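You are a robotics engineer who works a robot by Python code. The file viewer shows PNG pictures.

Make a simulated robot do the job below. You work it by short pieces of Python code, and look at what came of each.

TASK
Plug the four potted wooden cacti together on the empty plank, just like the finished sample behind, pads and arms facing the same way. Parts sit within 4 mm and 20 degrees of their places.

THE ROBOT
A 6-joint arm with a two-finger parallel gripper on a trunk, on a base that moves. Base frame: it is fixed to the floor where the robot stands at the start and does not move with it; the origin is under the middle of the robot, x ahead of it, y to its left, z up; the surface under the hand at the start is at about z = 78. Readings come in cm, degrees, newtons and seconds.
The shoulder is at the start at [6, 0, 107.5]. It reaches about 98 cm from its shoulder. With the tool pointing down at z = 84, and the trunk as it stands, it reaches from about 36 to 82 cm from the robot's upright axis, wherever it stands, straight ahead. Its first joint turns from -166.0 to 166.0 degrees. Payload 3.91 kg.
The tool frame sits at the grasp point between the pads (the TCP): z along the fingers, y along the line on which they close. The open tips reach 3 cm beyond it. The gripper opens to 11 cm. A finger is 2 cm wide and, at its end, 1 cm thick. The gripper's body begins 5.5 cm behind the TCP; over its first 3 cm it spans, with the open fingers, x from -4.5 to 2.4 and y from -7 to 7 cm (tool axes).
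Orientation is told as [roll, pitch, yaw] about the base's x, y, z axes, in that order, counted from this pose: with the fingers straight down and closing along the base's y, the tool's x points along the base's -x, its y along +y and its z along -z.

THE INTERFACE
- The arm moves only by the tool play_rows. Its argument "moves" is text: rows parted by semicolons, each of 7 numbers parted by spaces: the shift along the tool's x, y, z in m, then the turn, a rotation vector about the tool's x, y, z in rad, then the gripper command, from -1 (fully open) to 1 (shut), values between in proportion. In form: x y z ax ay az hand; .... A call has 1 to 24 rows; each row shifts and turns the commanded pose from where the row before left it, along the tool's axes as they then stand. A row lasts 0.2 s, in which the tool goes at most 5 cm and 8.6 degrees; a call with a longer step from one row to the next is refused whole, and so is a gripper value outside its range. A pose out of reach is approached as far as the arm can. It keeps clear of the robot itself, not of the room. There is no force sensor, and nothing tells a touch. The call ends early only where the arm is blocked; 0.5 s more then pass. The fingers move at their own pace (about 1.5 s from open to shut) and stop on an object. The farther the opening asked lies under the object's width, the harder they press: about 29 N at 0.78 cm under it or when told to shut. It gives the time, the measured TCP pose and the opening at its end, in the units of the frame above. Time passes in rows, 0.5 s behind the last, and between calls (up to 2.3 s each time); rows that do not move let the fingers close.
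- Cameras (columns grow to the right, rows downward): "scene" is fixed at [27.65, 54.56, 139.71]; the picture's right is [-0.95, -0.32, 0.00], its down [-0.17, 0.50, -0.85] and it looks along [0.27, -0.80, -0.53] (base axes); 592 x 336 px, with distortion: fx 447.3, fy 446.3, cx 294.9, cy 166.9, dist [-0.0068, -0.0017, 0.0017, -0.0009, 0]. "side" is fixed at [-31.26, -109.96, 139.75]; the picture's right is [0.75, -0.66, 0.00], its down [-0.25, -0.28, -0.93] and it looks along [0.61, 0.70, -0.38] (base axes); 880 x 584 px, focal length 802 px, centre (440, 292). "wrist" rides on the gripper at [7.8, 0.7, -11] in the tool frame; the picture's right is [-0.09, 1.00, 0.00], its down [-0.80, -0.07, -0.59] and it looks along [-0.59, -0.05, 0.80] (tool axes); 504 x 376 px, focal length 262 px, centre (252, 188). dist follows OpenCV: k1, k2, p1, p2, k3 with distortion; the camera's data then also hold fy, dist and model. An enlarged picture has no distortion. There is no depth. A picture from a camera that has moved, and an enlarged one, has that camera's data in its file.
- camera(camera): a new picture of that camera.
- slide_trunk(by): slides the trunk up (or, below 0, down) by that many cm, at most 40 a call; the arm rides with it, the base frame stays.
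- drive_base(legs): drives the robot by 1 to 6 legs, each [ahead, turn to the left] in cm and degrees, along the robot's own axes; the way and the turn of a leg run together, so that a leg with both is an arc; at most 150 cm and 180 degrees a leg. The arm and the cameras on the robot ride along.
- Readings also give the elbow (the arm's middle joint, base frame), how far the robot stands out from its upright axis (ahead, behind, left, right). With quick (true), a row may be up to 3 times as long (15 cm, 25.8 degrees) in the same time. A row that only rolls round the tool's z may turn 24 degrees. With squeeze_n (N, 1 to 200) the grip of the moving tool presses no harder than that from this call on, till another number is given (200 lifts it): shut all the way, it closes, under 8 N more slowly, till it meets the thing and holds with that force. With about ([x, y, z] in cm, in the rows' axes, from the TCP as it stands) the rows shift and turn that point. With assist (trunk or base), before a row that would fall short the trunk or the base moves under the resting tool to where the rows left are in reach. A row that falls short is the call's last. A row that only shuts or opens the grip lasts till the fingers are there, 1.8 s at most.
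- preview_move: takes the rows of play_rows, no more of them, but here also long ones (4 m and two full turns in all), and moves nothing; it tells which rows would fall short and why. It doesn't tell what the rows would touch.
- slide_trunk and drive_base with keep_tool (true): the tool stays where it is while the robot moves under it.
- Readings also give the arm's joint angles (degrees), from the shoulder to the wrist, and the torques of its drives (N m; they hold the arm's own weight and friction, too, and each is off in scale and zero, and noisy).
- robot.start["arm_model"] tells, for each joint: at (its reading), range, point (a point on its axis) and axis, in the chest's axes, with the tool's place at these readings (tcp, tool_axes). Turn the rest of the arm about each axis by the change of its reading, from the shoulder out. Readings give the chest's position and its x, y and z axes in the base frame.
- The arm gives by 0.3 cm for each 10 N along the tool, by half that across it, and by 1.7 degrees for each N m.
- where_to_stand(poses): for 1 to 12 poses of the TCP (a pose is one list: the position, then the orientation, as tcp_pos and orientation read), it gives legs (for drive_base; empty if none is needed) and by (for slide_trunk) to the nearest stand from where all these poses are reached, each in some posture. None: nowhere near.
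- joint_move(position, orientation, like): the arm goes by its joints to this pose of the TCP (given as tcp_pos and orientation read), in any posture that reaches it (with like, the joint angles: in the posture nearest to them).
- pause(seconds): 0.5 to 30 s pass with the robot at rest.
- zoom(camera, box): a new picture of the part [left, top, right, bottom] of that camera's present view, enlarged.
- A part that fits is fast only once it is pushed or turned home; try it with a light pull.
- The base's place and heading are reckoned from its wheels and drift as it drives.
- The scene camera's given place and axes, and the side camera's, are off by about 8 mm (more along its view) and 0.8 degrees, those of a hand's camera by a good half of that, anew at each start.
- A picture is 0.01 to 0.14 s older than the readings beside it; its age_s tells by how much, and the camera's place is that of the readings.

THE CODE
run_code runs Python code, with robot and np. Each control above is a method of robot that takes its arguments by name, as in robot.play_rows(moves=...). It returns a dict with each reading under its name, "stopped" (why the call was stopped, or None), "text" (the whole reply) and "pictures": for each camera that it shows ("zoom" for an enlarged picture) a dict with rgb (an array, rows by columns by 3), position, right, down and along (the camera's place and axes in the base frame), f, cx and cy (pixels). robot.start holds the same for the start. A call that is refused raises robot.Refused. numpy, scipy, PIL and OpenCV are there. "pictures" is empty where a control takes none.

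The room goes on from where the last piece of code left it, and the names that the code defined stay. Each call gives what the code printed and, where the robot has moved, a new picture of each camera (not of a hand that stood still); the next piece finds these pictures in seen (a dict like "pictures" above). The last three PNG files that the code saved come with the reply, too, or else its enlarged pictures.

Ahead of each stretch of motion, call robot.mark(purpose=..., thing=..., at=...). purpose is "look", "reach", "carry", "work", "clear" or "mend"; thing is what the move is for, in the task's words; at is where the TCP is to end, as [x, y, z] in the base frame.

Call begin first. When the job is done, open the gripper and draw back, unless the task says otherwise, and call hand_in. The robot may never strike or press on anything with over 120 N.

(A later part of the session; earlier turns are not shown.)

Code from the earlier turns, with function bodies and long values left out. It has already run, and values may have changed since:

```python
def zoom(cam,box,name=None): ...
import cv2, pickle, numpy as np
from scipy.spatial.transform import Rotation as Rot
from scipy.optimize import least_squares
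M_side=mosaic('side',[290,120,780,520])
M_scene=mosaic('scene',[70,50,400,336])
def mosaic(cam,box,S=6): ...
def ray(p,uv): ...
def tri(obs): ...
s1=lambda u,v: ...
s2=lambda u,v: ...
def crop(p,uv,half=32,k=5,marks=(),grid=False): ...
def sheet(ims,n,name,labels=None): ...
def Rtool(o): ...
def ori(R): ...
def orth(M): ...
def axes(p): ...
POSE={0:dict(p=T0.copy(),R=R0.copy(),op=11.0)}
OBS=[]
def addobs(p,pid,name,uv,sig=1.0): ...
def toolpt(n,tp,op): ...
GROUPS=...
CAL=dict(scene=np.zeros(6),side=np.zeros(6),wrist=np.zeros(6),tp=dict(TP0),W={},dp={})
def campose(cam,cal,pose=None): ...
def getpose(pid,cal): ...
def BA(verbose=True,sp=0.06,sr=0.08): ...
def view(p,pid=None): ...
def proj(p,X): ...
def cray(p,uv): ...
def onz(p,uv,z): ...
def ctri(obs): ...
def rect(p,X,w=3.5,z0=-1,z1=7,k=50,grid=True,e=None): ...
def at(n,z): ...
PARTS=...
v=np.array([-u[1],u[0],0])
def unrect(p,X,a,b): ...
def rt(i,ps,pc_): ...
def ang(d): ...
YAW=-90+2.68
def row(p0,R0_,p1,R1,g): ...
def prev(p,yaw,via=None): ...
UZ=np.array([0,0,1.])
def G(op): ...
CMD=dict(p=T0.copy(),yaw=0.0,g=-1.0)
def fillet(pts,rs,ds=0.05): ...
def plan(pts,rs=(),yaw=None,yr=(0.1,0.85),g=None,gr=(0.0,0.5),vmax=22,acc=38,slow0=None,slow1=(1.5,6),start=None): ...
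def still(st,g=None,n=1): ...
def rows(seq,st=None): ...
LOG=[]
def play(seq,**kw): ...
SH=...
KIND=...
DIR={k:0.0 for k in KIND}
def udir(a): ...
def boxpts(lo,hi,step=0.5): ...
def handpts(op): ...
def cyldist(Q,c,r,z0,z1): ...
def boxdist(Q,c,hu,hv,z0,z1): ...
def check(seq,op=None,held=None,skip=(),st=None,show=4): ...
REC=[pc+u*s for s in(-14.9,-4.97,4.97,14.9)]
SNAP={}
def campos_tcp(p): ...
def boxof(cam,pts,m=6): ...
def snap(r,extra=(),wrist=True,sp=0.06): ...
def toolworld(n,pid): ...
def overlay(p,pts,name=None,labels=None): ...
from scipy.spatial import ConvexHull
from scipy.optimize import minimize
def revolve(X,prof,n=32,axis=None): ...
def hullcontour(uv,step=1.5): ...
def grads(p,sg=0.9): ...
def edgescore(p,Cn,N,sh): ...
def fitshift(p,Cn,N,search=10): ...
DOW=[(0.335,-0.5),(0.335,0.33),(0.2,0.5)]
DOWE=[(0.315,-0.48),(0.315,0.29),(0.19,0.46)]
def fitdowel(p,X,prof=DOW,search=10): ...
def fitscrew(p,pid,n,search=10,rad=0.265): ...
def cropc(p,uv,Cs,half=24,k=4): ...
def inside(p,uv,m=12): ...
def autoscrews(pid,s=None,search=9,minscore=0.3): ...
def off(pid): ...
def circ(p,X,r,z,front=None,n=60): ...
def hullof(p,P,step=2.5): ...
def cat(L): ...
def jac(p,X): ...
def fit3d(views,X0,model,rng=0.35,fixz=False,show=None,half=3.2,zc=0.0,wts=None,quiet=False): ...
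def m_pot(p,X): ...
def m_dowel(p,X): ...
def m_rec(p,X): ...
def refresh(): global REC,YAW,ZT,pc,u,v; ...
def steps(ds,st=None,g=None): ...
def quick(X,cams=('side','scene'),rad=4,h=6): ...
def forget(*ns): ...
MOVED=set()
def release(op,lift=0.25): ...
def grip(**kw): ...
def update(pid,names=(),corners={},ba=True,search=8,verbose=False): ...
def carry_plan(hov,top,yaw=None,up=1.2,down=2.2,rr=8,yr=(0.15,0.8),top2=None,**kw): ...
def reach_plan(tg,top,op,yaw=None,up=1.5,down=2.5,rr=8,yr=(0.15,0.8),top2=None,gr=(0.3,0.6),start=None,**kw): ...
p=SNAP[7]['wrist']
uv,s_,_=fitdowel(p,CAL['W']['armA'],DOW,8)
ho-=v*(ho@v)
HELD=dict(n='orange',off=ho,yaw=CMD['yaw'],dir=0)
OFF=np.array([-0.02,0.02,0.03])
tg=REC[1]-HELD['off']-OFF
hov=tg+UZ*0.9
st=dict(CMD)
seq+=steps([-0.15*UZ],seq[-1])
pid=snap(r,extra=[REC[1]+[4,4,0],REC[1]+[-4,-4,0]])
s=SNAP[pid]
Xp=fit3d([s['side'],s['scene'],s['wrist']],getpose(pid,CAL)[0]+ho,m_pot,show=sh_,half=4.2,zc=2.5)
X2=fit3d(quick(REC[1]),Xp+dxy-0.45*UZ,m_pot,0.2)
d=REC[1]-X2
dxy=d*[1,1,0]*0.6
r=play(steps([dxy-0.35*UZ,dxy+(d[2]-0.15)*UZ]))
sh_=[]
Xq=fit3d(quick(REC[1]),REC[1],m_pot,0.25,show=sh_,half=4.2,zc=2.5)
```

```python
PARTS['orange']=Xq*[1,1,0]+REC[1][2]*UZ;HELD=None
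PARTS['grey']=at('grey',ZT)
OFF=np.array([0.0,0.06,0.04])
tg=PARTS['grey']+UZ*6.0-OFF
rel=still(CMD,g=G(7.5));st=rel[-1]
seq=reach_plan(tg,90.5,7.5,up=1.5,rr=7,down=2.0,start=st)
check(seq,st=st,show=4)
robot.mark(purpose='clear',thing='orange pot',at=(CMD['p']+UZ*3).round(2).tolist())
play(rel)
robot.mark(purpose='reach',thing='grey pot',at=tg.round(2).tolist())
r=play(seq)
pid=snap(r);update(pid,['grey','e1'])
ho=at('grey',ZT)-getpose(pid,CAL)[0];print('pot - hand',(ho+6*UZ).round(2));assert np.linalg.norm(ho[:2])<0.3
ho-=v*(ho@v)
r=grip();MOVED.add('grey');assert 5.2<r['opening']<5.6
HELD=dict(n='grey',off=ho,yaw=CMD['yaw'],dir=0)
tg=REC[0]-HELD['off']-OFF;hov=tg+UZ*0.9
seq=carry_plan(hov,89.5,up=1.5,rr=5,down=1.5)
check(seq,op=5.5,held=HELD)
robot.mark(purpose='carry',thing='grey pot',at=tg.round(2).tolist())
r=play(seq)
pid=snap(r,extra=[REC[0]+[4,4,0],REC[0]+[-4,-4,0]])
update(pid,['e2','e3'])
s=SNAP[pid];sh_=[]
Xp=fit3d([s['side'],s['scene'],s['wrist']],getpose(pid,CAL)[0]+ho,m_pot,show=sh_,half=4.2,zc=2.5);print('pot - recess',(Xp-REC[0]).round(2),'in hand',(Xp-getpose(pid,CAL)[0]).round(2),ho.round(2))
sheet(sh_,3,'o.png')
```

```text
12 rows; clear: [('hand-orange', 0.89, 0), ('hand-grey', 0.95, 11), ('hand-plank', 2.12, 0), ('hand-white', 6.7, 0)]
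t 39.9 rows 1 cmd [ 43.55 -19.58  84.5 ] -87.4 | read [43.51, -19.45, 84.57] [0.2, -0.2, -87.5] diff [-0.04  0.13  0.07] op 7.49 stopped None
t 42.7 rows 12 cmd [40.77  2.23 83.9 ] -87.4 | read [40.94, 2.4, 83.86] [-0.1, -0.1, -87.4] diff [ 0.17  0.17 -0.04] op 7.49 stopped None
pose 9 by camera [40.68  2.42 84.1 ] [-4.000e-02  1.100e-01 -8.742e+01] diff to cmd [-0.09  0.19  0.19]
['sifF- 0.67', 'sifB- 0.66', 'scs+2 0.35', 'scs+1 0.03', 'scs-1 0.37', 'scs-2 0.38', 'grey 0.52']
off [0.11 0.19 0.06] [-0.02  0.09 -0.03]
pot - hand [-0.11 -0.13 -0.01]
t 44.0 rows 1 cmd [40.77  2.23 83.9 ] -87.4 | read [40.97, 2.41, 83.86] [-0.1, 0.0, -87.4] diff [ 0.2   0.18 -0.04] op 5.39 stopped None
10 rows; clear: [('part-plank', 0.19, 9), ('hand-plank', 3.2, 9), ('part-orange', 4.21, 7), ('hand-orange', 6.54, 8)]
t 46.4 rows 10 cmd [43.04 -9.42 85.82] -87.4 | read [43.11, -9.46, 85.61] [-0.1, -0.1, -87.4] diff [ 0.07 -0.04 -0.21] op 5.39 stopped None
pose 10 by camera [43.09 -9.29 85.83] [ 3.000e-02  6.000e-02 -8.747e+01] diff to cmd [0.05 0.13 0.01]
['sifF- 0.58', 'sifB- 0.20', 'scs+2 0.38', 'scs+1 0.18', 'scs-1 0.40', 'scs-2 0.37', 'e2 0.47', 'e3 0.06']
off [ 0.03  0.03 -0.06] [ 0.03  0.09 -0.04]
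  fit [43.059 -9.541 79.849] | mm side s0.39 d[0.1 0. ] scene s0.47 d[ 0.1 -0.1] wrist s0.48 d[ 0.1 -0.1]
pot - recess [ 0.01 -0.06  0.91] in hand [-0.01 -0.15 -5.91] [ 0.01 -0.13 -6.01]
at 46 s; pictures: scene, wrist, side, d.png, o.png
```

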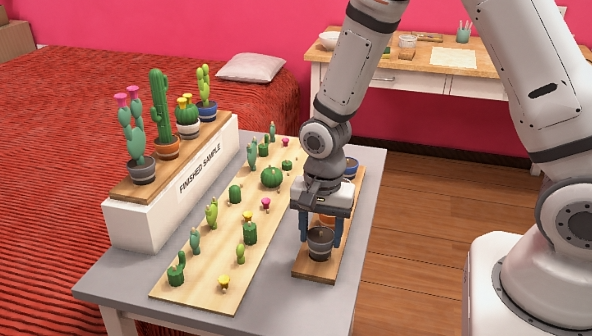

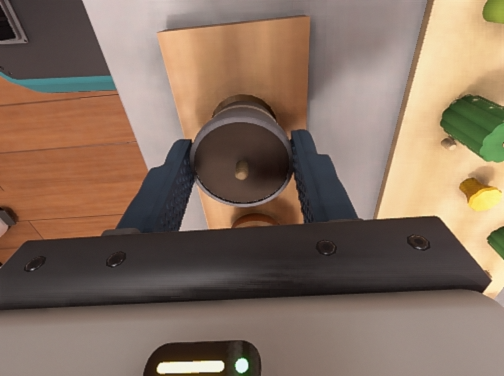

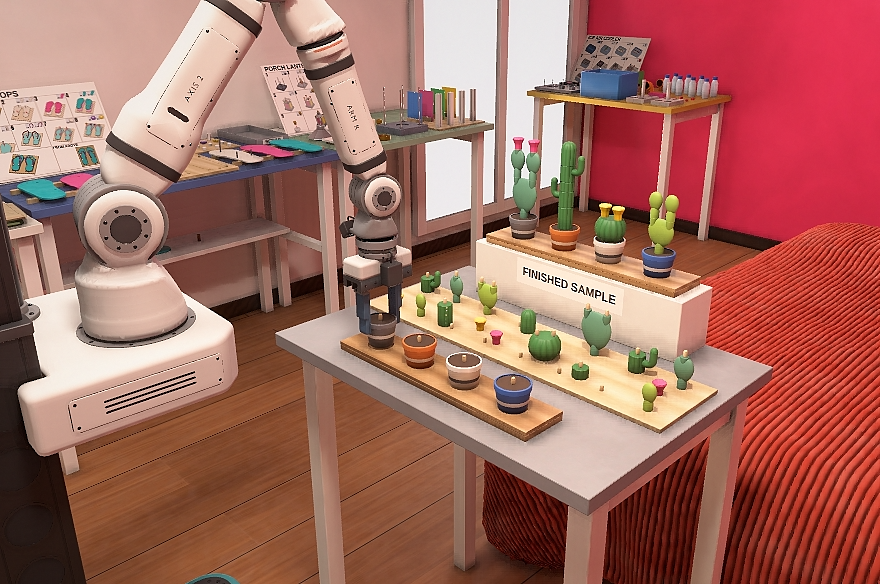

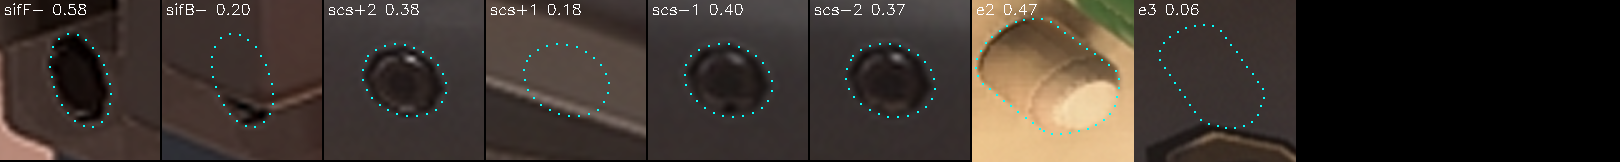

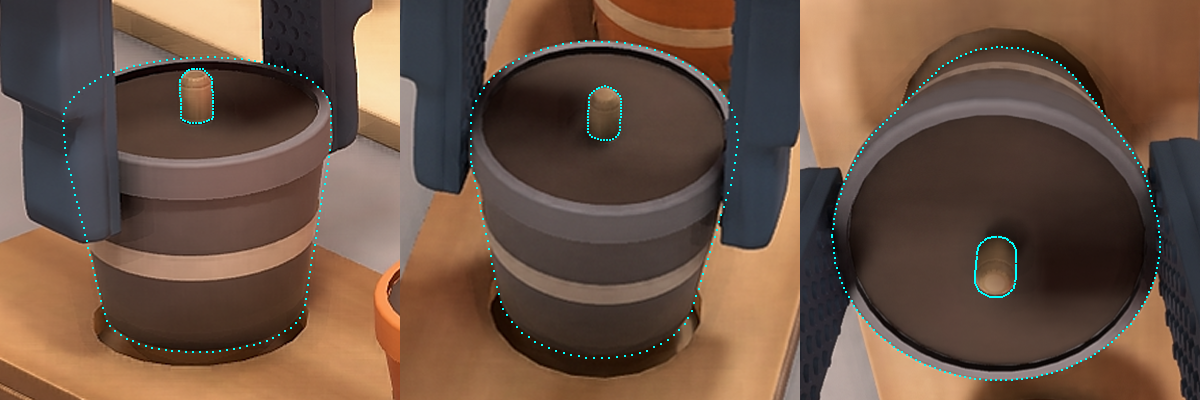

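```python
d=REC[0]-Xp
r=play(steps([-0.25*UZ,-0.7*UZ,(d[2]-0.05)*UZ,(d[2]-0.2)*UZ]))
Xq=fit3d(quick(REC[0]),REC[0],m_pot,0.25);print((Xq-REC[0]).round(2))
PARTS['grey']=Xq*[1,1,0]+REC[0][2]*UZ;HELD=None
OBS[:]=[o for o in OBS if not(o[1]==2)]
BA(True,sp=0.1,sr=0.1);refresh();W=CAL['W'];ZB=ZT+0.8
print('ZT',ZT,'yaw',YAW,{n:round(W[n][2]-ZT,2) for n in['blue','e1','tall','armA','short','teal1','limeL','tealL','ballL']})
def frame(a): d=udir(a);return np.array([d,[-d[1],d[0],0],UZ]).T
def egg(X,a,prm,n=28,m=26):
    zc,h,A,B,k,kb=prm;t=np.sin(np.linspace(-np.pi/2,np.pi/2,m));w=np.sqrt(1-t*t);ph=np.linspace(0,2*np.pi,n,endpoint=False)
    P=np.stack([np.outer(A*w*(1+k*t),np.cos(ph)),np.outer(B*w*(1+kb*t),np.sin(ph)),np.outer(zc+h*t,np.ones(n))],-1).reshape(-1,3)
    return X+P@frame(a).T
EGG=dict(lime=[2.6,1.75,1.15,0.72,0.2,0.0],teal=[3.1,2.35,1.63,0.72,0.2,0.0],limeBig=[3.4,2.65,2.25,0.72,0.2,0.0],tealBig=[4.3,3.5,2.9,0.72,0.2,0.0])
HT=dict(pot=4.43,tall=4.2,short=1.8,arm=3.0,cap=4.2,ball=4.1,fl=2.15,lime=4.35,teal=5.4,limeBig=6.0,tealBig=7.8)
for k_,n in(('pot','blue'),('tall','tall'),('short','short'),('arm','armA'),('ball','ballL'),('teal','teal1'),('limeBig','limeL'),('tealBig','tealL')): HT[k_]=round(W[n][2]-0.5-(ZT if k_=='pot' else ZB),2)
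print(HT)
DU=dict(pot=[0],tall=[0],short=[0],arm=[0],teal=[0],ball=[-1.35,1.35],limeBig=[-1.5,1.5],tealBig=[-1.885,1.885],cap=[],fl=[],lime=[])
def solids(kind,X,a=0):
    S=[];d=udir(a)
    if kind=='pot': S.append(revolve(X,[(2.1,0),(2.76,3.72),(2.78,4.5),(2.7,4.6)]))
    if kind in('tall','short','arm'): S.append(revolve(X,[(1.3,0),(1.36,0.08),(1.36,HT[kind]-0.08),(1.3,HT[kind])]))
    if kind=='arm': S.append(revolve(X+d*2.87,[(.58,2.0),(.58,4.4),(.42,4.8),(.1,4.97)]))
    if kind=='cap': S.append(revolve(X,[(1.3,0),(1.36,.08),(1.36,2.9),(1.2,3.5),(.75,4.0),(.1,4.2)]))
    if kind=='ball': S.append(revolve(X,[(1.6,0),(2.25,.6),(2.62,1.35),(2.72,2.05),(2.6,2.8),(2.3,3.5),(1.85,4.1)]))
    if kind=='fl': S+= [revolve(X,[(.68,0),(.68,.9)]),revolve(X,[(.72,1.0),(1.1,1.9),(1.0,2.13)])]
    if kind in EGG: S+=[revolve(X,[(.73,0),(.73,1.15)]),egg(X,a,EGG[kind])]
    if kind in('teal','limeBig','tealBig'): S+=[revolve(X+d*s+UZ*HT[kind],[(.66,-.7),(.66,0)]) for s in DU[kind]]
    return S,[revolve(X+d*s+UZ*(HT[kind]+0.5),DOW) for s in DU[kind]]
def inhull(H,Q,m=0.0): return (Q@H.equations[:,:2].T+H.equations[:,2]).max(1)<-m
def rayhit(o,D,lo,hi):
    with np.errstate(all='ignore'):
        a=(np.array(lo)-o)/D;b=(np.array(hi)-o)/D
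    t0=np.minimum(a,b).max(1);t1=np.maximum(a,b).min(1);return np.where((t0<t1)&(t1>0),t0,np.inf)
def unhidden(p,Cn,X,hand):
    P,R,op=hand;t,Rc=view(p);D=np.c_[(Cn[:,0]-p['cx'])/p['f'],(Cn[:,1]-p['cy'])/p['f'],np.ones(len(Cn))]@Rc.T
    ta=((X-t)[:2]@D[:,:2].T)/(D[:,:2]**2).sum(1);o=(t-P)@R;Dt=D@R;m=0.1;ok=np.ones(len(Cn),bool)
    for s in(1,-1):
        for lo,hi in(((-1-m,op/2+0.02,0.3),(1+m,op/2+1+m,3+m)),((-1.15-m,op/2+0.02,-5.5),(1.15+m,op/2+1.65+m,0.5))):
            lo=np.array(lo)*[1,s,1];hi=np.array(hi)*[1,s,1];ok&=rayhit(o,Dt,np.minimum(lo,hi),np.maximum(lo,hi))>ta
    for lo,hi in(((-2.4,-5.7,-10.5),(2.4,5.7,-5.4)),((-4.6,-2.6,-11),(0,2.6,-6.5))): ok&=rayhit(o,Dt,lo,hi)>ta
    if p['cam']!='wrist': ok&=rayhit(o,Dt,(4,-1.5,-15),(11,2.8,-10))>ta
    return ok
def model(kind,a=0,hand=None,parts='all'):
    def f(p,X):
        S,Dw=solids(kind,X,a);U=[proj(p,s) for s in S];H=[ConvexHull(x) for x in U];L=[];UD=[proj(p,s) for s in Dw];HD=[ConvexHull(x) for x in UD]
        for i,x in enumerate(U):
            if parts=='top' or (parts=='base' and i>0): continue
            Cn,N=hullcontour(x,2.0);ok=np.ones(len(Cn),bool)
            for j,h in enumerate(H+HD):
                if j!=i: ok&=~inhull(h,Cn,-1.0)
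            L.append((Cn[ok],N[ok]))
        if parts!='base':
            for x in UD: L.append(hullcontour(x,1.2))
        Cn,N=cat(L);ok=(Cn[:,0]>3)&(Cn[:,1]>3)&(Cn[:,0]<p['rgb'].shape[1]-3)&(Cn[:,1]<p['rgb'].shape[0]-3)
        if hand is not None: ok&=unhidden(p,Cn,X,hand)
        if ok.sum()<3: return np.array([[2.,2]]*3),np.array([[1.,0]]*3)
        return Cn[ok],N[ok]
    return f
for n in['armA','armB','tall','short','teal1','teal2']: PARTS[n]=at(n,ZB)
for n,k_ in(('ball','ball'),('limeBig','lime'),('tealBig','teal')): PARTS[n]=(at(k_+'L',ZB)+at(k_+'R',ZB))/2;DIR[n]=float(ang(W[k_+'R']-W[k_+'L']))
for n,a,b in[('yel1',(923,1378),s1(550,750)),('yel2',(1066,987),s1(1042,897)),('pink1',(1175,906),s1(1138,978)),('pink2',(1292,539),s2(917,675)),('lime1',(1020,1205),s1(685,788)),('lime2',(1406,520),s2(856,737)),('cap',(989,868),s1(1329,912))]:
    X,e=ctri([(M_scene,a),(M_side,b)]);PARTS[n]=np.array([X[0],X[1],ZB])
for n in['lime1','lime2']: PARTS[n]=fit3d([M_side,M_scene],PARTS[n],model('lime',parts='base'),0.15,fixz=True,quiet=True)
for kind,ns in(('lime',['lime1','lime2']),('teal',['teal1','teal2']),('limeBig',['limeBig']),('tealBig',['tealBig'])):
    def cost(prm,blur):
        t=0
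        for n in ns:
            for p in(M_side,M_scene):
                Cn,N=hullof(p,egg(PARTS[n],DIR[n],prm),3);t-=np.mean([edgescore(p,Cn+N*o,N,[0,0])[0] for o in blur])
        return t
    x=np.array(EGG[kind])
    for blur,stp in(([-4,-2,0,2,4],0.12),([-1.5,0,1.5],0.06),([0],0.03)):
        x=minimize(cost,x,args=(blur,),method='Nelder-Mead',options=dict(initial_simplex=np.vstack([x,x+np.eye(6)*stp]),maxfev=350)).x
    EGG[kind]=list(x);print(kind,x.round(2),round(cost(x,[0])/len(ns)/2,2))
sh_=[]
for n in['limeBig','lime1','lime2','ball','yel1','yel2','tall','armA','short','armB','cap','tealBig','teal1','teal2','pink1','pink2']:
    k_=KIND[n];X=fit3d([M_side,M_scene],PARTS[n],model(k_,DIR[n]),0.15,fixz=True,show=sh_,half=max(2,HT[k_]/2+1.2),zc=HT[k_]/2+0.3,quiet=True);print(n,X.round(2),(X-PARTS[n]).round(2)[:2],round(DIR[n],1))
    if not DU[k_]: PARTS[n]=X
sheet([cv2.resize(i,(240,240),interpolation=cv2.INTER_AREA) for i in sh_],8,'o.png')
```

```text
t 47.3 rows 4 cmd [43.04 -9.42 84.71] -87.4 | read [43.2, -9.5, 84.87] [-0.1, 0.0, -87.4] diff [ 0.16 -0.08  0.16] op 5.39 stopped None
  fit [43.013 -9.55  78.999] | mm side s0.38 d[0.1 0.3] scene s0.45 d[0. 0.]
[-0.04 -0.07  0.06]
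rms 0.45 n 161
scene [-0.36  0.8   0.61  0.66  0.42 -0.12] [0.08 0.08 0.09 0.03 0.05 0.04]
side [-0.47 -0.09 -0.49  0.27  0.07  0.45] [0.13 0.11 0.11 0.03 0.05 0.04]
wrist [-0.61  0.55  0.54 -0.09 -0.27 -0.01] [0.02 0.01 0.05 0.07 0.06 0.05]
{'sx': np.float64(2.32), 'sy1': np.float64(2.52), 'sy2': np.float64(4.6), 'sz': np.float64(-6.4), 'fx': np.float64(0.55), 'fy': np.float64(1.63), 'fz': np.float64(-4.85), 'bx': np.float64(2.27), 'by': np.float64(5.49), 'bz': np.float64(-5.5)}
  big ('scene', 0, 'pd2') [0.6 2.3]
  big ('scene', 0, 'ballL') [0.5 2.5]
ZT 77.94572986386711 yaw -87.36812246400817 {'blue': np.float64(4.94), 'e1': np.float64(1.28), 'tall': np.float64(5.52), 'armA': np.float64(4.31), 'short': np.float64(3.12), 'teal1': np.float64(6.71), 'limeL': np.float64(7.31), 'tealL': np.float64(9.11), 'ballL': np.float64(5.43)}
{'pot': np.float64(4.44), 'tall': np.float64(4.22), 'short': np.float64(1.82), 'arm': np.float64(3.01), 'cap': 4.2, 'ball': np.float64(4.13), 'fl': 2.15, 'lime': 4.35, 'teal': np.float64(5.41), 'limeBig': np.float64(6.01), 'tealBig': np.float64(7.81)}
lime [2.81 1.59 1.19 0.74 0.1  0.14] -0.66
teal [3.22 2.1  1.67 0.72 0.16 0.22] -0.58
limeBig [3.54 2.45 2.36 0.72 0.13 0.18] -0.52
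tealBig [4.4  3.4  2.94 0.71 0.17 0.28] -0.56
limeBig [ 67.16 -11.    78.75] [0. 0.] -0.0
lime1 [57.27 -3.24 78.75] [ 0.   -0.01] 0.0
lime2 [ 59.57 -52.43  78.75] [0. 0.] 0.0
ball [ 61.22 -30.64  78.75] [0.01 0.  ] 37.1
yel1 [57.42  3.76 78.75] [-0.02 -0.04] 0.0
yel2 [ 61.02 -15.42  78.75] [-0.02 -0.08] 0.0
tall [57.89 -9.37 78.75] [0. 0.] 0.0
armA [66.39  5.42 78.75] [-0.01  0.02] 0.0
short [ 60.23 -39.09  78.75] [0. 0.] 0.0
armB [ 68.69 -43.81  78.75] [ 0.   -0.02] 0.0
cap [ 66.95 -21.61  78.75] [-0.02 -0.04] 0.0
tealBig [ 68.31 -35.59  78.75] [0. 0.] -0.1
teal1 [66.79 -2.8  78.75] [0. 0.] 0.0
teal2 [ 69.06 -51.99  78.75] [0. 0.] 0.0
pink1 [ 59.12 -21.37  78.75] [-0.01 -0.06] 0.0
pink2 [ 64.68 -50.79  78.75] [-0.03 -0.06] 0.0
at 47 s; pictures: scene, wrist, side, o.png
```

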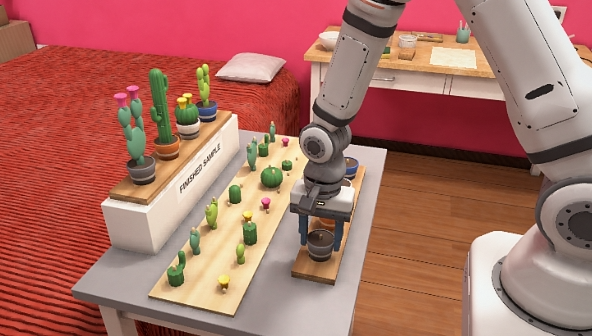

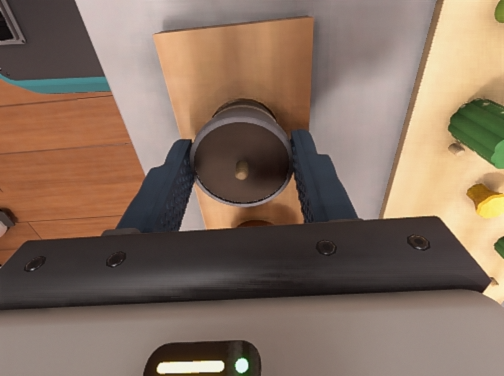

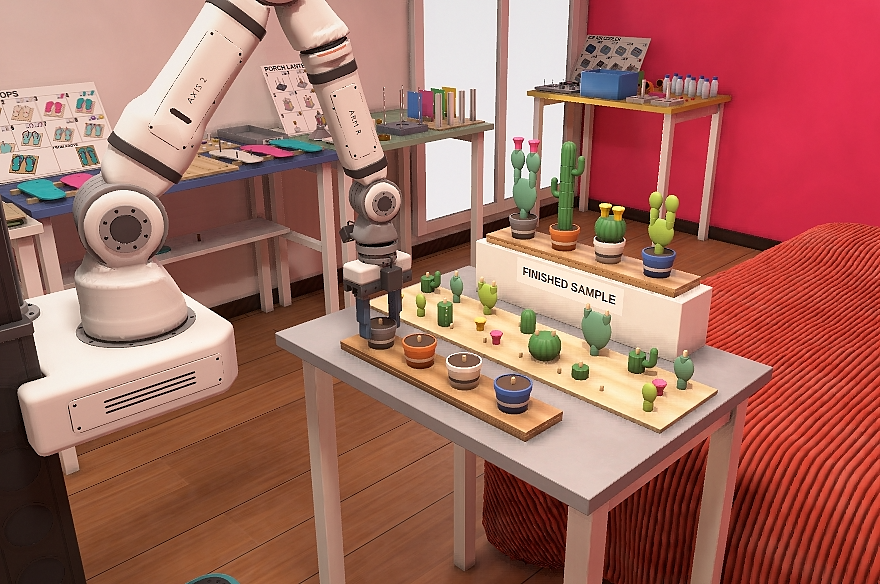

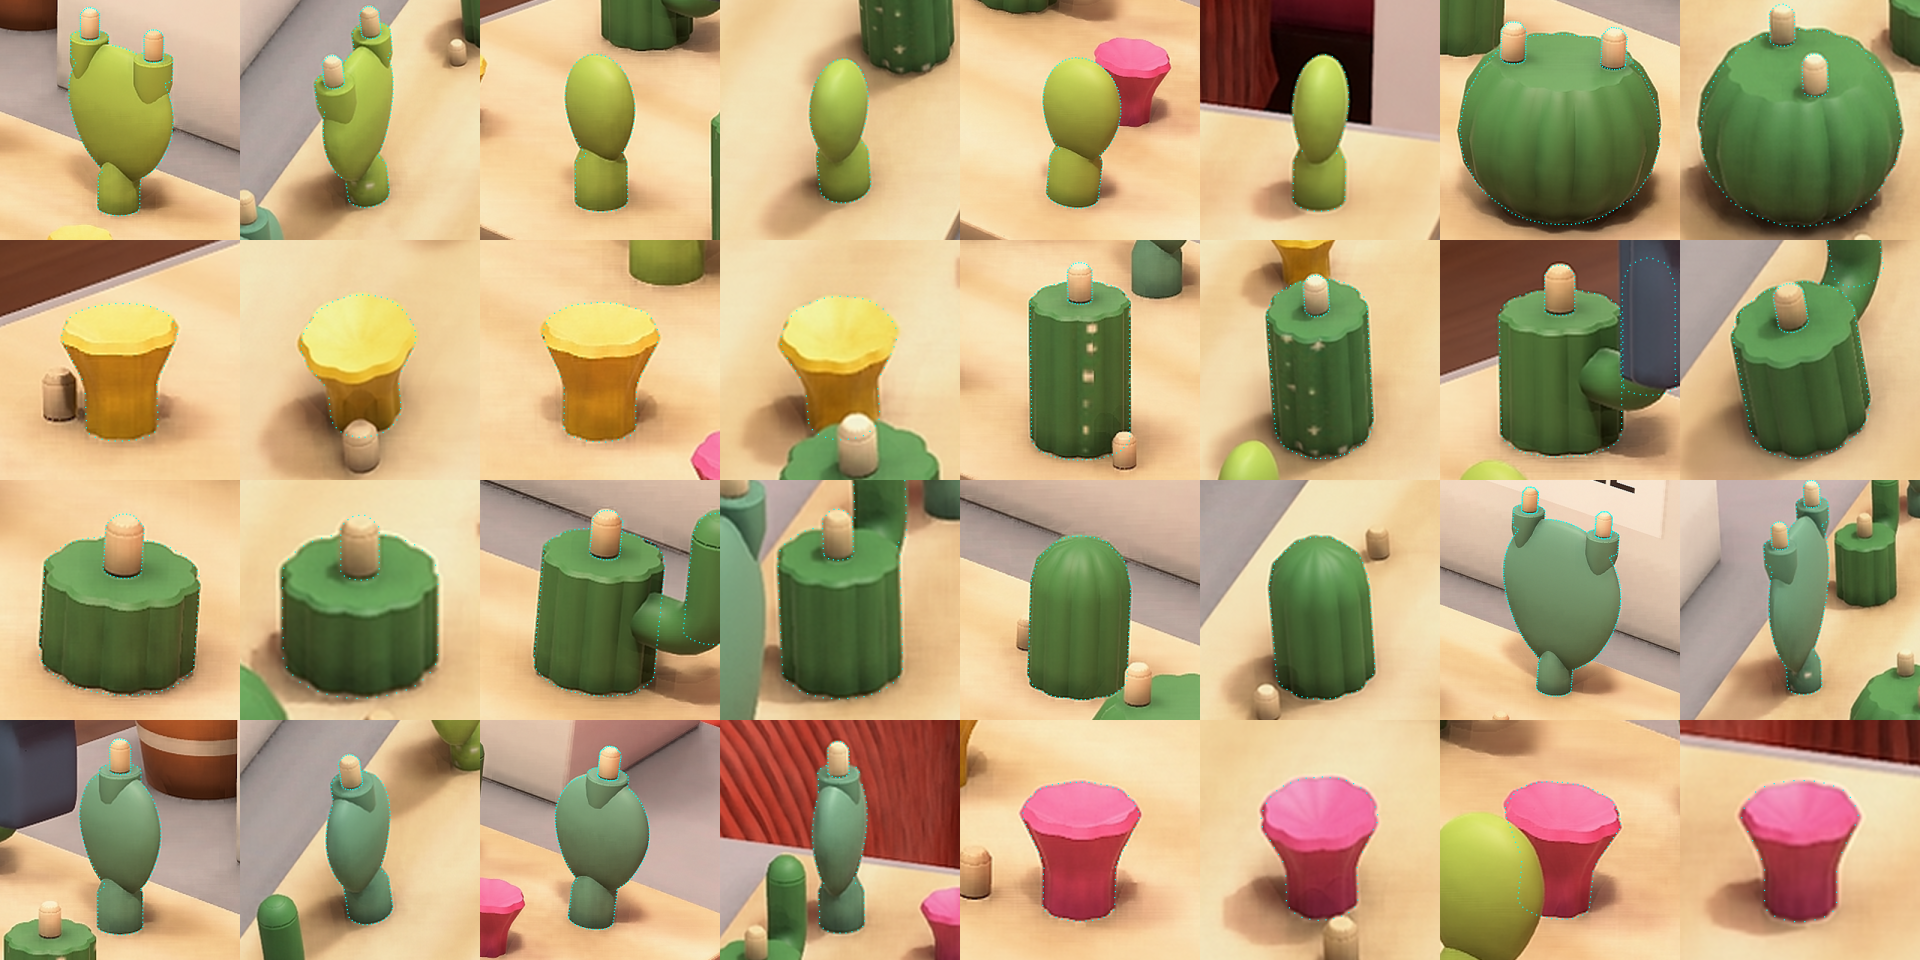

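```python
HT.update(pot=4.42,tall=4.2,short=1.8,arm=3.0,ball=4.1,teal=5.4,limeBig=6.0,tealBig=7.8);ZB=ZT+0.82
for n in PARTS:
    if KIND[n]!='pot': PARTS[n][2]=ZB
rel=still(CMD,g=G(7.5));st=rel[-1]
seq=plan([st['p']+[0,0,6.5],st['p']+[3,-0.5,9]],[(3.5,3)],start=st,slow1=None)
check(seq,st=st)
robot.mark(purpose='clear',thing='grey pot',at=seq[-1]['p'].round(2).tolist())
r0=play(rel+seq)
pid0=snap(r0);update(pid0,['e1','e2','e3','tall'],ba=False)
robot.mark(purpose='reach',thing='big lime pad',at=(CMD['p']+[7.5,0,0]).round(2).tolist())
r=robot.drive_base(legs=[[7.5,0]]);print(r['text'])
```

```text
6 rows; clear: [('hand-grey', 0.92, 0), ('hand-plank', 2.29, 0), ('hand-orange', 6.87, 0), ('hand-tall', 8.17, 0)]
t 49.6 rows 7 cmd [46.04 -9.92 93.71] -87.4 | read [46.1, -10.05, 93.61] [-0.1, 0.0, -87.4] diff [ 0.06 -0.13 -0.1 ] op 7.51 stopped None
pose 11 by camera [45.94 -9.73 93.81] [ 3.00e-02 -5.00e-02 -8.74e+01] diff to cmd [-0.1   0.19  0.1 ]
['sifF- 0.71', 'sifB- 0.73', 'scs+2 0.43', 'scs+1 0.39', 'scs-1 0.44', 'scs-2 0.43', 'e2 0.41', 'e3 0.24', 'tall 0.68']
time_s: 51.0
tcp_pos: [53.54, -9.99, 93.79]
orientation: [-0.1, 0.0, -87.4]
opening: 7.51
joint angles: [14.1, 21.4, 0.0, 125.9, 0.1, 32.7, 73.2]
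joint torques: [0.52, -14.08, -0.55, -4.96, -0.09, 0.07, 0.06]
elbow: [31.07, -4.53, 143.51]
trunk travel left (down, up): [-50.0, 11.0]
robot x, y, heading: [7.32, 0.21, 0.1]
stands out: [51.8, 26.0, 26.3, 26.3]
chest position: [7.41, -0.01, 107.53]
chest axes: [[1.0, 0.0003, -0.001], [-0.0003, 1.0, 0.0], [0.001, 0.0, 1.0]]
at 51 s; pictures: scene, wrist, side, d.png
```

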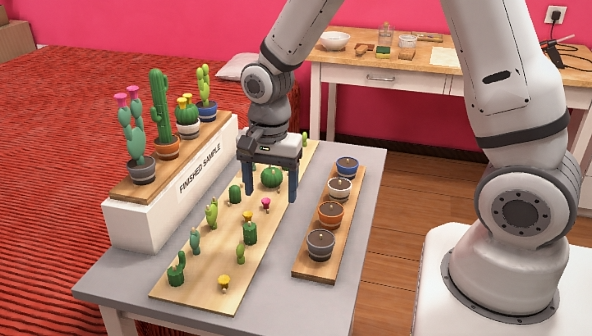

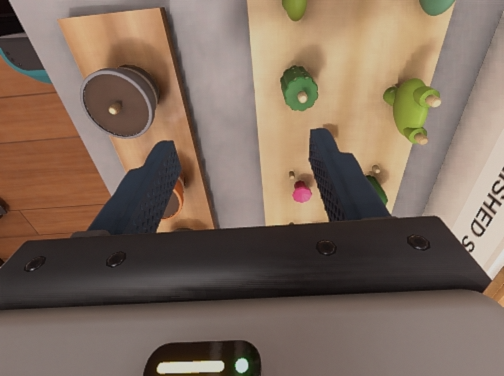

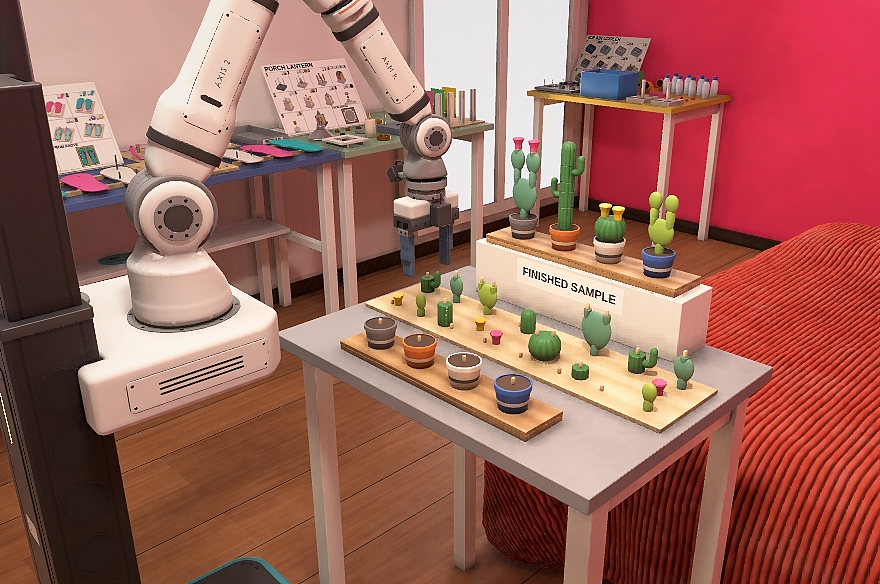

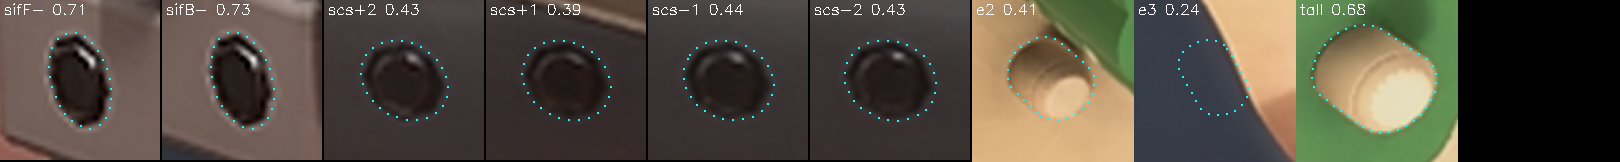

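```python
CMD_before=dict(CMD);CMD['p']=CMD['p']+[7.4,0,0]
pid=snap(r,extra=[REC[0]+[-4,4,0],REC[3]+[-4,-4,0],REC[3]+[4,-4,6],REC[0]+[4,4,6]],sp=0.5);POSE[pid]['sr']=0.2
s=SNAP[pid];sh_=[];lab=[]
for n,i in(('grey',0),('orange',1),('white',2),('blue',3)):
    X=fit3d([s['side'],s['scene']],PARTS[n]+4.92*UZ+0.03*UZ,m_dowel,0.2);CAL['W'][n+'P']=X
    for c_ in('side','scene'):
        uv,q,Cn=fitdowel(s[c_],X,DOW,2);addobs(s[c_],0,n+'P',uv,0.5)
GROUPS.append(['greyP','orangeP','whiteP','blueP'])
update(pid,['greyP','tall','limeL','limeR','e3'],search=10)
overlay(s['wrist'],list(CAL['W'].values()),'o_wrist.png',list(CAL['W']))
pa,Ra=getpose(pid0,CAL);pb,Rb=getpose(pid,CAL)
print('before',pa.round(2),ori(Ra).round(2),'after',pb.round(2),ori(Rb).round(2),'shift',(pb-pa).round(2))
print('off before',off(pid0))
for i,n in enumerate(['greyP','orangeP','whiteP','blueP']):print(n,(CAL['W'][n]-REC[i]).round(2))
```

```text
pose 12 by camera [53.34 -9.83 93.91] [-0.000e+00  5.000e-02 -8.754e+01] diff to cmd [-0.1   0.09  0.2 ]
  fit [43.013 -9.533 83.947] | mm side s0.64 d[-0.  0.] scene s0.49 d[0.  0.6]
  fit [ 43.458 -19.322  83.893] | mm side s0.62 d[-0.1  0. ] scene s0.50 d[-0.1  0. ]
  fit [ 43.983 -29.34   83.88 ] | mm side s0.66 d[-0.  -0.1] scene s0.51 d[0. 0.]
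  fit [ 44.364 -39.377  83.882] | mm side s0.63 d[ 0. -0.] scene s0.52 d[-0.1  0. ]
['sifF- 0.73', 'sifB- 0.74', 'scs+2 0.42', 'scs+1 0.37', 'scs-1 0.41', 'scs-2 0.40', 'greyP 0.51', 'tall 0.66', 'limeL 0.62', 'limeR 0.58', 'e3 0.53']
off [-0.07  0.    0.13] [ 0.1   0.07 -0.04]
before [46.02 -9.88 93.77] [ -0.     0.   -87.33] after [53.36 -9.91 93.84] [ 1.000e-01  7.000e-02 -8.744e+01] shift [ 7.34 -0.03  0.07]
off before (array([-0.01762348,  0.03501056,  0.0630563 ]), array([-0.0031116 ,  0.00099291,  0.06782516]))
greyP [-0.03 -0.05  4.96]
orangeP [-0.05  0.11  4.94]
whiteP [0.02 0.06 4.94]
blueP [-0.05 -0.01  4.94]
at 51 s; pictures: d.png, o_wrist.png
```

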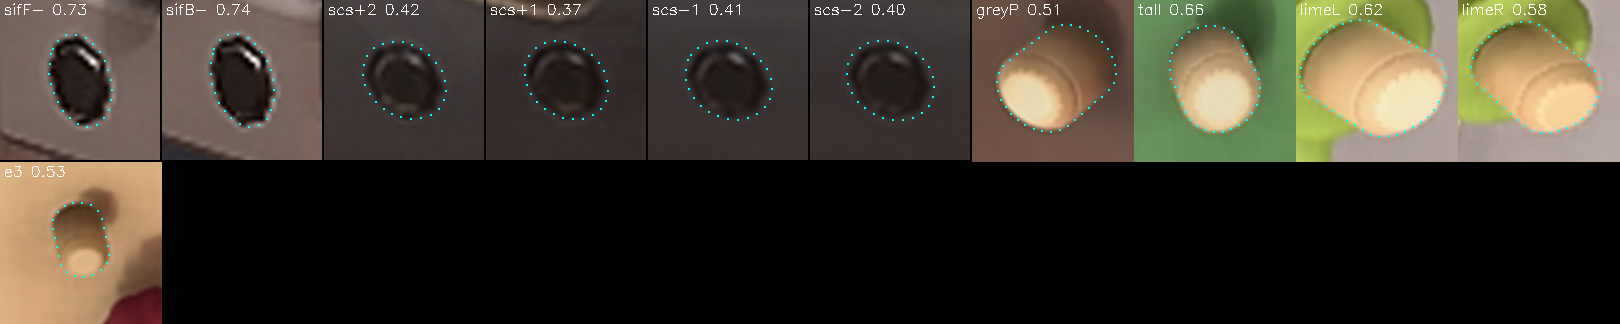

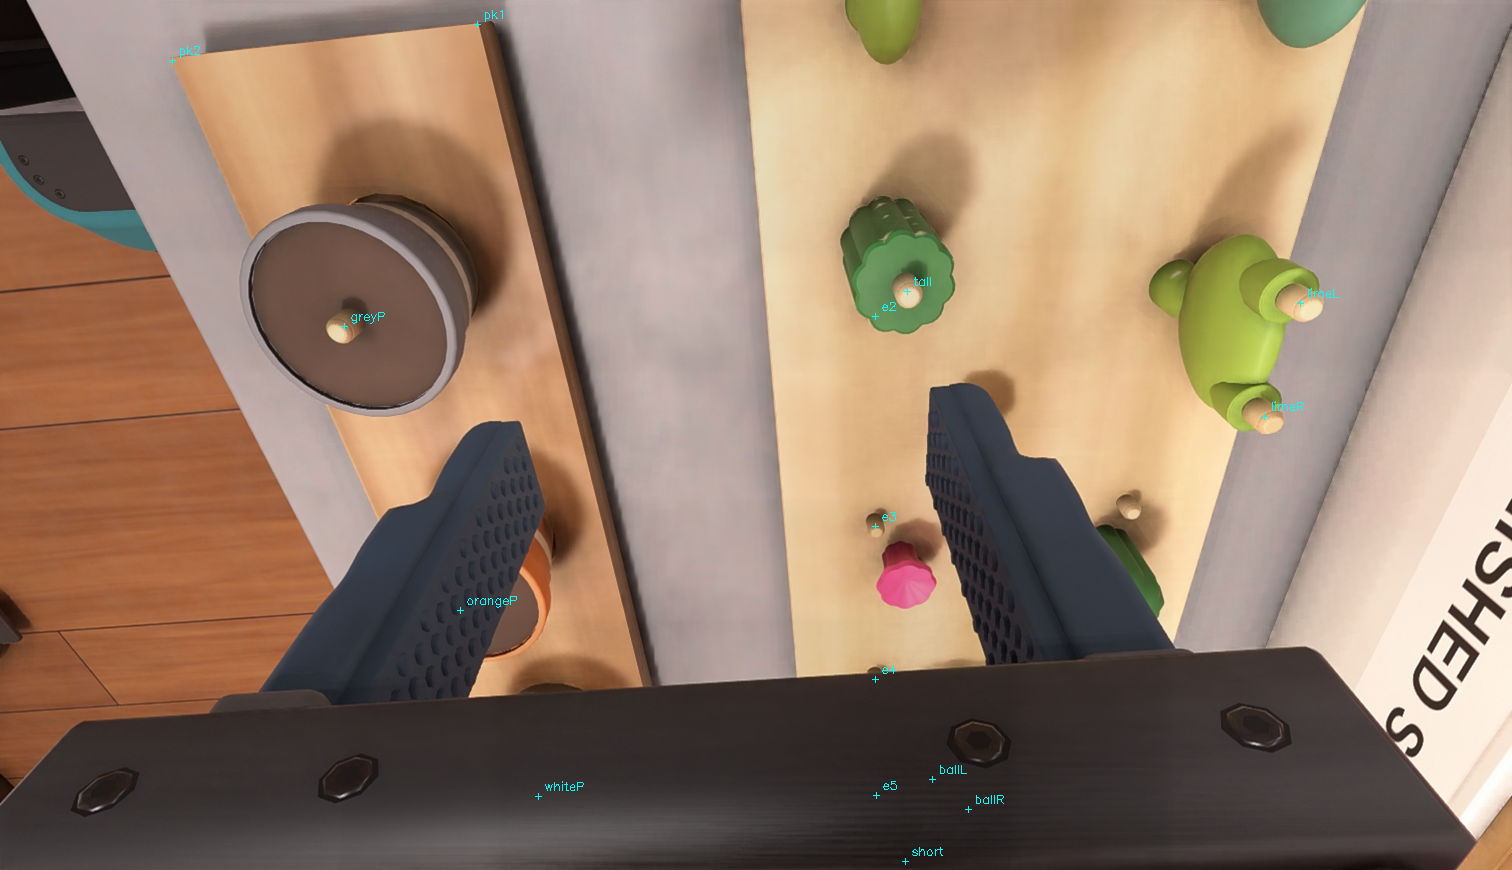

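```python
W=CAL['W'];ZB=ZT+0.82
for n in['armA','armB','tall','short','teal1','teal2']: PARTS[n]=at(n,ZB)
for n,k_ in(('ball','ball'),('limeBig','lime'),('tealBig','teal')): PARTS[n]=(at(k_+'L',ZB)+at(k_+'R',ZB))/2
for n in['lime1','lime2','yel1','yel2','pink1','pink2','cap']: PARTS[n][2]=ZB;PARTS[n]=fit3d([M_side,M_scene],PARTS[n],model(KIND[n]),0.1,fixz=True,quiet=True)
for n in['grey','orange','white','blue']: PARTS[n]=W[n+'P']-4.92*UZ
OFF=np.array([0.0,0.05,0.04]);CMD['p']=pb-np.array([-0.02,0.035,0.06])
def solvepose(pid,dowels=(),verbose=True):
    P=POSE[pid];s=SNAP[pid];P['p']=P['cmd']['p']+OFF if 'free' not in P else P['p'];P['R']=orth((P['R']+Rtool([0.05,0,P['cmd']['yaw']-0.05]))/2);CAL['dp'][pid]=np.zeros(6)
    for it in range(2):
        OBS[:]=[o for o in OBS if o[1]!=pid]
        ims,lab=autoscrews(pid,search=9 if it==0 else 3,minscore=0.33)
        ob=[o for o in OBS if o[1]==pid and not(o[2][:3]=='T:f' and P['op']<6.5)];OBS[:]=[o for o in OBS if o[1]!=pid]
        L=[(o[0],toolpt(o[2],CAL['tp'],P['op']),True,o[3],o[4],o[5]) for o in ob];used=[]
        p=s['wrist'];hand=getpose(pid,CAL)+(P['op'],)
        for X,prof in dowels:
            t,R=view(p)
            if (X-t)@R[:,2]<3 or not inside(p,proj(p,X),25): continue
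            Cn,N=hullcontour(proj(p,revolve(X,prof)))
            if unhidden(p,Cn,X,hand).mean()<0.9: continue
            uv,q,Cn=fitdowel(p,X,prof,14 if it==0 else 4)
            if q>0.43: L.append(('wrist',X,False,(uv[0]-p['cx'])/p['f'],(uv[1]-p['cy'])/p['f'],1.0/p['f']));used.append(round(float(q),2))
        def res(d):
            pose=(P['p']+d[:3],Rot.from_rotvec(np.radians(d[3:])).as_matrix()@P['R']);o=[]
            for cam,X,tool,a,b,sg in L:
                t,R=campose(cam,CAL,pose);q=((pose[0]+pose[1]@X if tool else X)-t)@R;o+=[(q[0]/q[2]-a)/sg,(q[1]/q[2]-b)/sg]
            return np.r_[o,d[:3]/0.25,d[3:]/0.1]
        sol=least_squares(res,CAL['dp'][pid],loss='cauchy',f_scale=1.5);CAL['dp'][pid]=sol.x
    e=res(sol.x)[:-6]
    if verbose: print('  pose',pid,'off',*[x.round(2) for x in off(pid)],'screws',len(ob),[o[0][:2] for o in ob],'dowels',used,'max res',np.abs(e).max().round(1) if len(e) else None)
    return getpose(pid,CAL)+(P['op'],)
def alldowels(skip=()):
    D=[(CAL['W'][n],DOWE) for n in('e1','e2','e3','e4','e5','e6')]+[(X,DOWE) for X in FREED]
    for n,X in PARTS.items():
        if n in skip: continue
        for du in DU[KIND[n]]:
            Q=X+udir(DIR[n])*du+UZ*(HT[KIND[n]]+0.5)
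            if not any(np.linalg.norm(Y-(Q-0.5*UZ))<0.5 for m,Y in PARTS.items() if m not in skip): D.append((Q,DOW))
    return D
FREED=[]
def look(r,extra=(),skip=()):
    import io,contextlib
    with contextlib.redirect_stdout(io.StringIO()): pid=snap(r,extra)
    for k in [k for k in SNAP if k<pid-3]: del SNAP[k]
    hand=solvepose(pid,alldowels(skip));s=SNAP[pid];return hand,[s['side'],s['scene'],s['wrist']]
def fitpart(V,n,X0,hand,a=None,parts='all',rng=0.3,show=None,fixz=False):
    k_=KIND[n];return fit3d(V,X0,model(k_,DIR[n] if a is None else a,hand,parts),rng,show=show,half=max(2.6,HT[k_]/2+1.8),zc=HT[k_]/2-0.3,fixz=fixz)
def go_grasp(n,tip,op,top,yaw=None,rel=None,prev=None,up=1.5,down=None,rr=8,via=None,**kw):
    global CUR
    tg=PARTS[n]+UZ*(tip+3)-OFF;pre=still(CMD,g=G(rel)) if rel else [];st=pre[-1] if pre else CMD
    h=max(z1 for *_,z1 in SH[KIND[n]]);down=down or max(1.8,h-tip-0.3)
    seq=via(tg,st) if via else reach_plan(tg,top,op,yaw=YAW if yaw is None else yaw,up=up,down=down,rr=rr,start=st,**kw)
    check(seq,st=st);txt=robot.preview_move(moves=rows((pre+seq)[:24]))['text']
    if 'every row' not in txt: print(txt);raise RuntimeError('reach')
    CUR=dict(n=n,tip=tip,tg=tg,pre=pre,seq=seq,prev=prev)
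def do_grasp():
    n=CUR['n']
    if CUR['pre']:
        robot.mark(purpose='clear',thing=NAME[CUR['prev']],at=(CMD['p']+UZ*3).round(2).tolist());play(CUR['pre'])
    robot.mark(purpose='reach',thing=NAME[n],at=CUR['tg'].round(2).tolist());r=play(CUR['seq'])
    hand,V=look(r);sh=[];X=fitpart(V,n,PARTS[n],hand,rng=0.15,show=sh,fixz=True);sheet(sh,3,'o.png')
    d=PARTS[n]-hand[0];CUR['d']=d;print('part moved',(X-PARTS[n]).round(2),'part - hand: along tool x,y',(d@hand[1])[:2].round(2),'z',d[2].round(2))
NAME=dict(limeBig='big lime pad',lime1='small lime pad',lime2='small lime pad',ball='ball cactus',yel1='yellow flower',yel2='yellow flower',tall='tall trunk piece',armA='trunk piece with arm',armB='trunk piece with arm',short='short trunk piece',cap='trunk top',tealBig='big teal pad',teal1='small teal pad',teal2='small teal pad',pink1='pink flower',pink2='pink flower')
go_grasp('limeBig',0.7,3.6,None,via=lambda tg,st:plan([[tg[0],tg[1],94.2],tg],[(11,5.3)],yaw=YAW,g=G(3.6),gr=(0.0,0.1),start=st,slow1=(2,5.5)))
do_grasp()
```

```text
10 rows; clear: [('hand-pedestal', 0.86, 9), ('hand-limeBig', 1.07, 9), ('hand-splank', 1.56, 9), ('hand-sample', 2.96, 9)]
t 53.3 rows 10 cmd [ 67.16 -11.05  82.42] -87.37 | read [67.26, -11.24, 82.34] [-0.2, 0.0, -87.4] diff [ 0.1  -0.19 -0.08] op 3.61 stopped None
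  pose 13 off [ 0.05  0.01 -0.02] [ 0.01  0.04 -0.03] screws 1 ['sc'] dowels [0.51, 0.6] max res 0.6
  fit [ 67.17  -10.989  78.76 ] | mm side s0.63 d[0.  0.2] scene s0.59 d[0.1 0.1] wrist s0.55 d[-0.1  0. ]
part moved [0.01 0.01 0.  ] part - hand: along tool x,y [ 0.04 -0.05] z -3.64
at 53 s; pictures: scene, wrist, side, o.png
```

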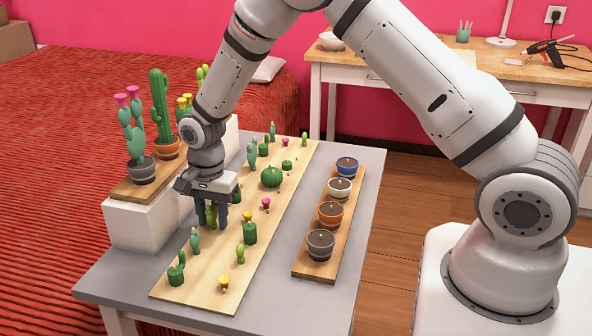

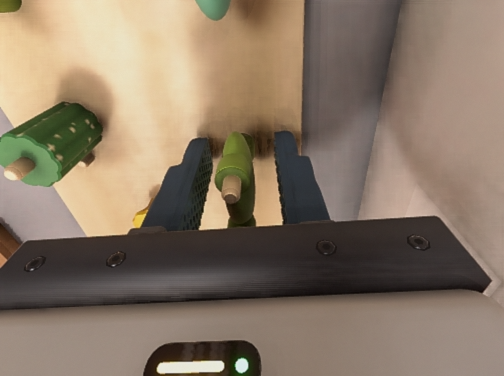

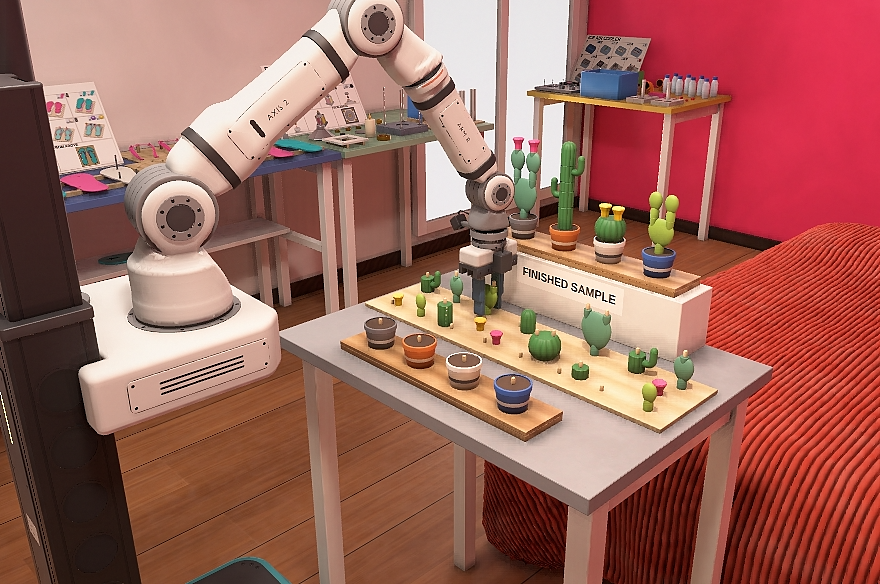

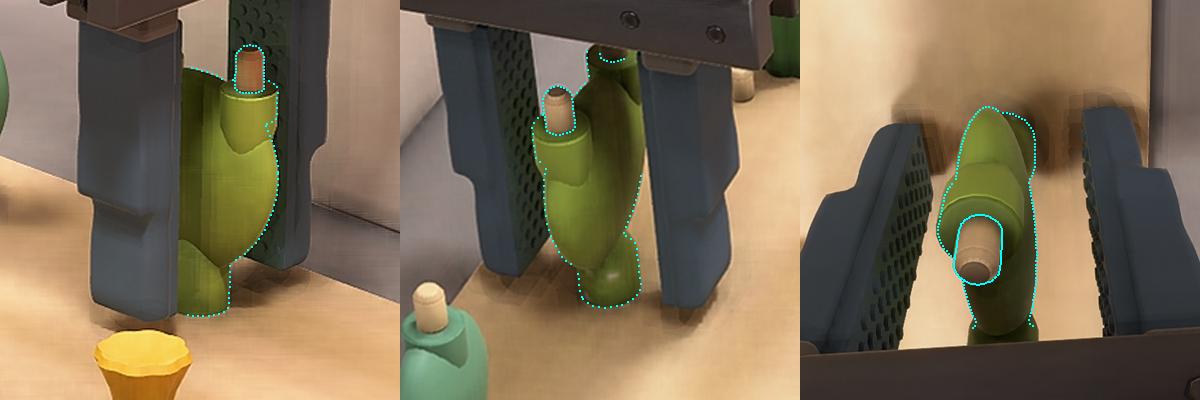

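```python
_as=autoscrews
def autoscrews(pid,s=None,search=9,minscore=0.3): return _as(pid,s,search,0.24)
def take(**kw):
    global HELD
    n=CUR['n'];r=grip(**kw);d=CUR['d'].copy();R=Rtool([0,0,CMD['yaw']]);d-=R[:,1]*(d@R[:,1])
    HELD=dict(n=n,off=d,yaw=CMD['yaw'],dir=DIR[n],op=r['opening'],home=PARTS[n].copy());return r
r=take()
robot.mark(purpose='carry',thing=NAME['limeBig'],at=(PARTS['blue']+UZ*HT['pot']-HELD['off']).round(2).tolist())
r=play(steps([0.3*UZ,1.0*UZ,2.0*UZ]))
hand,V=look(r,skip=['limeBig']);sh=[];X=fitpart(V,'limeBig',hand[0]+HELD['off'],hand,show=sh);print('in hand',(X-hand[0]).round(2),HELD['off'].round(2));sheet(sh,3,'o.png')
```

```text
t 54.0 rows 1 cmd [ 67.16 -11.05  82.42] -87.37 | read [67.32, -11.16, 82.46] [-0.2, 0.0, -87.4] diff [ 0.16 -0.11  0.04] op 1.43 stopped None
t 55.1 rows 3 cmd [ 67.16 -11.05  84.42] -87.37 | read [67.22, -11.03, 84.51] [-0.2, 0.0, -87.4] diff [0.06 0.02 0.09] op 1.42 stopped None
  pose 14 off [0.03 0.13 0.19] [-0.03  0.01 -0.06] screws 4 ['sc', 'sc', 'sc', 'sc'] dowels [0.53] max res 5.3
  fit [ 67.186 -10.895  80.945] | mm side s0.63 d[0. 0.] scene s0.71 d[-0.1 -0.1] wrist s0.62 d[-0. -0.]
in hand [-0.    0.03 -3.67] [-0.    0.04 -3.64]
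at 55 s; pictures: scene, wrist, side, o.png
```

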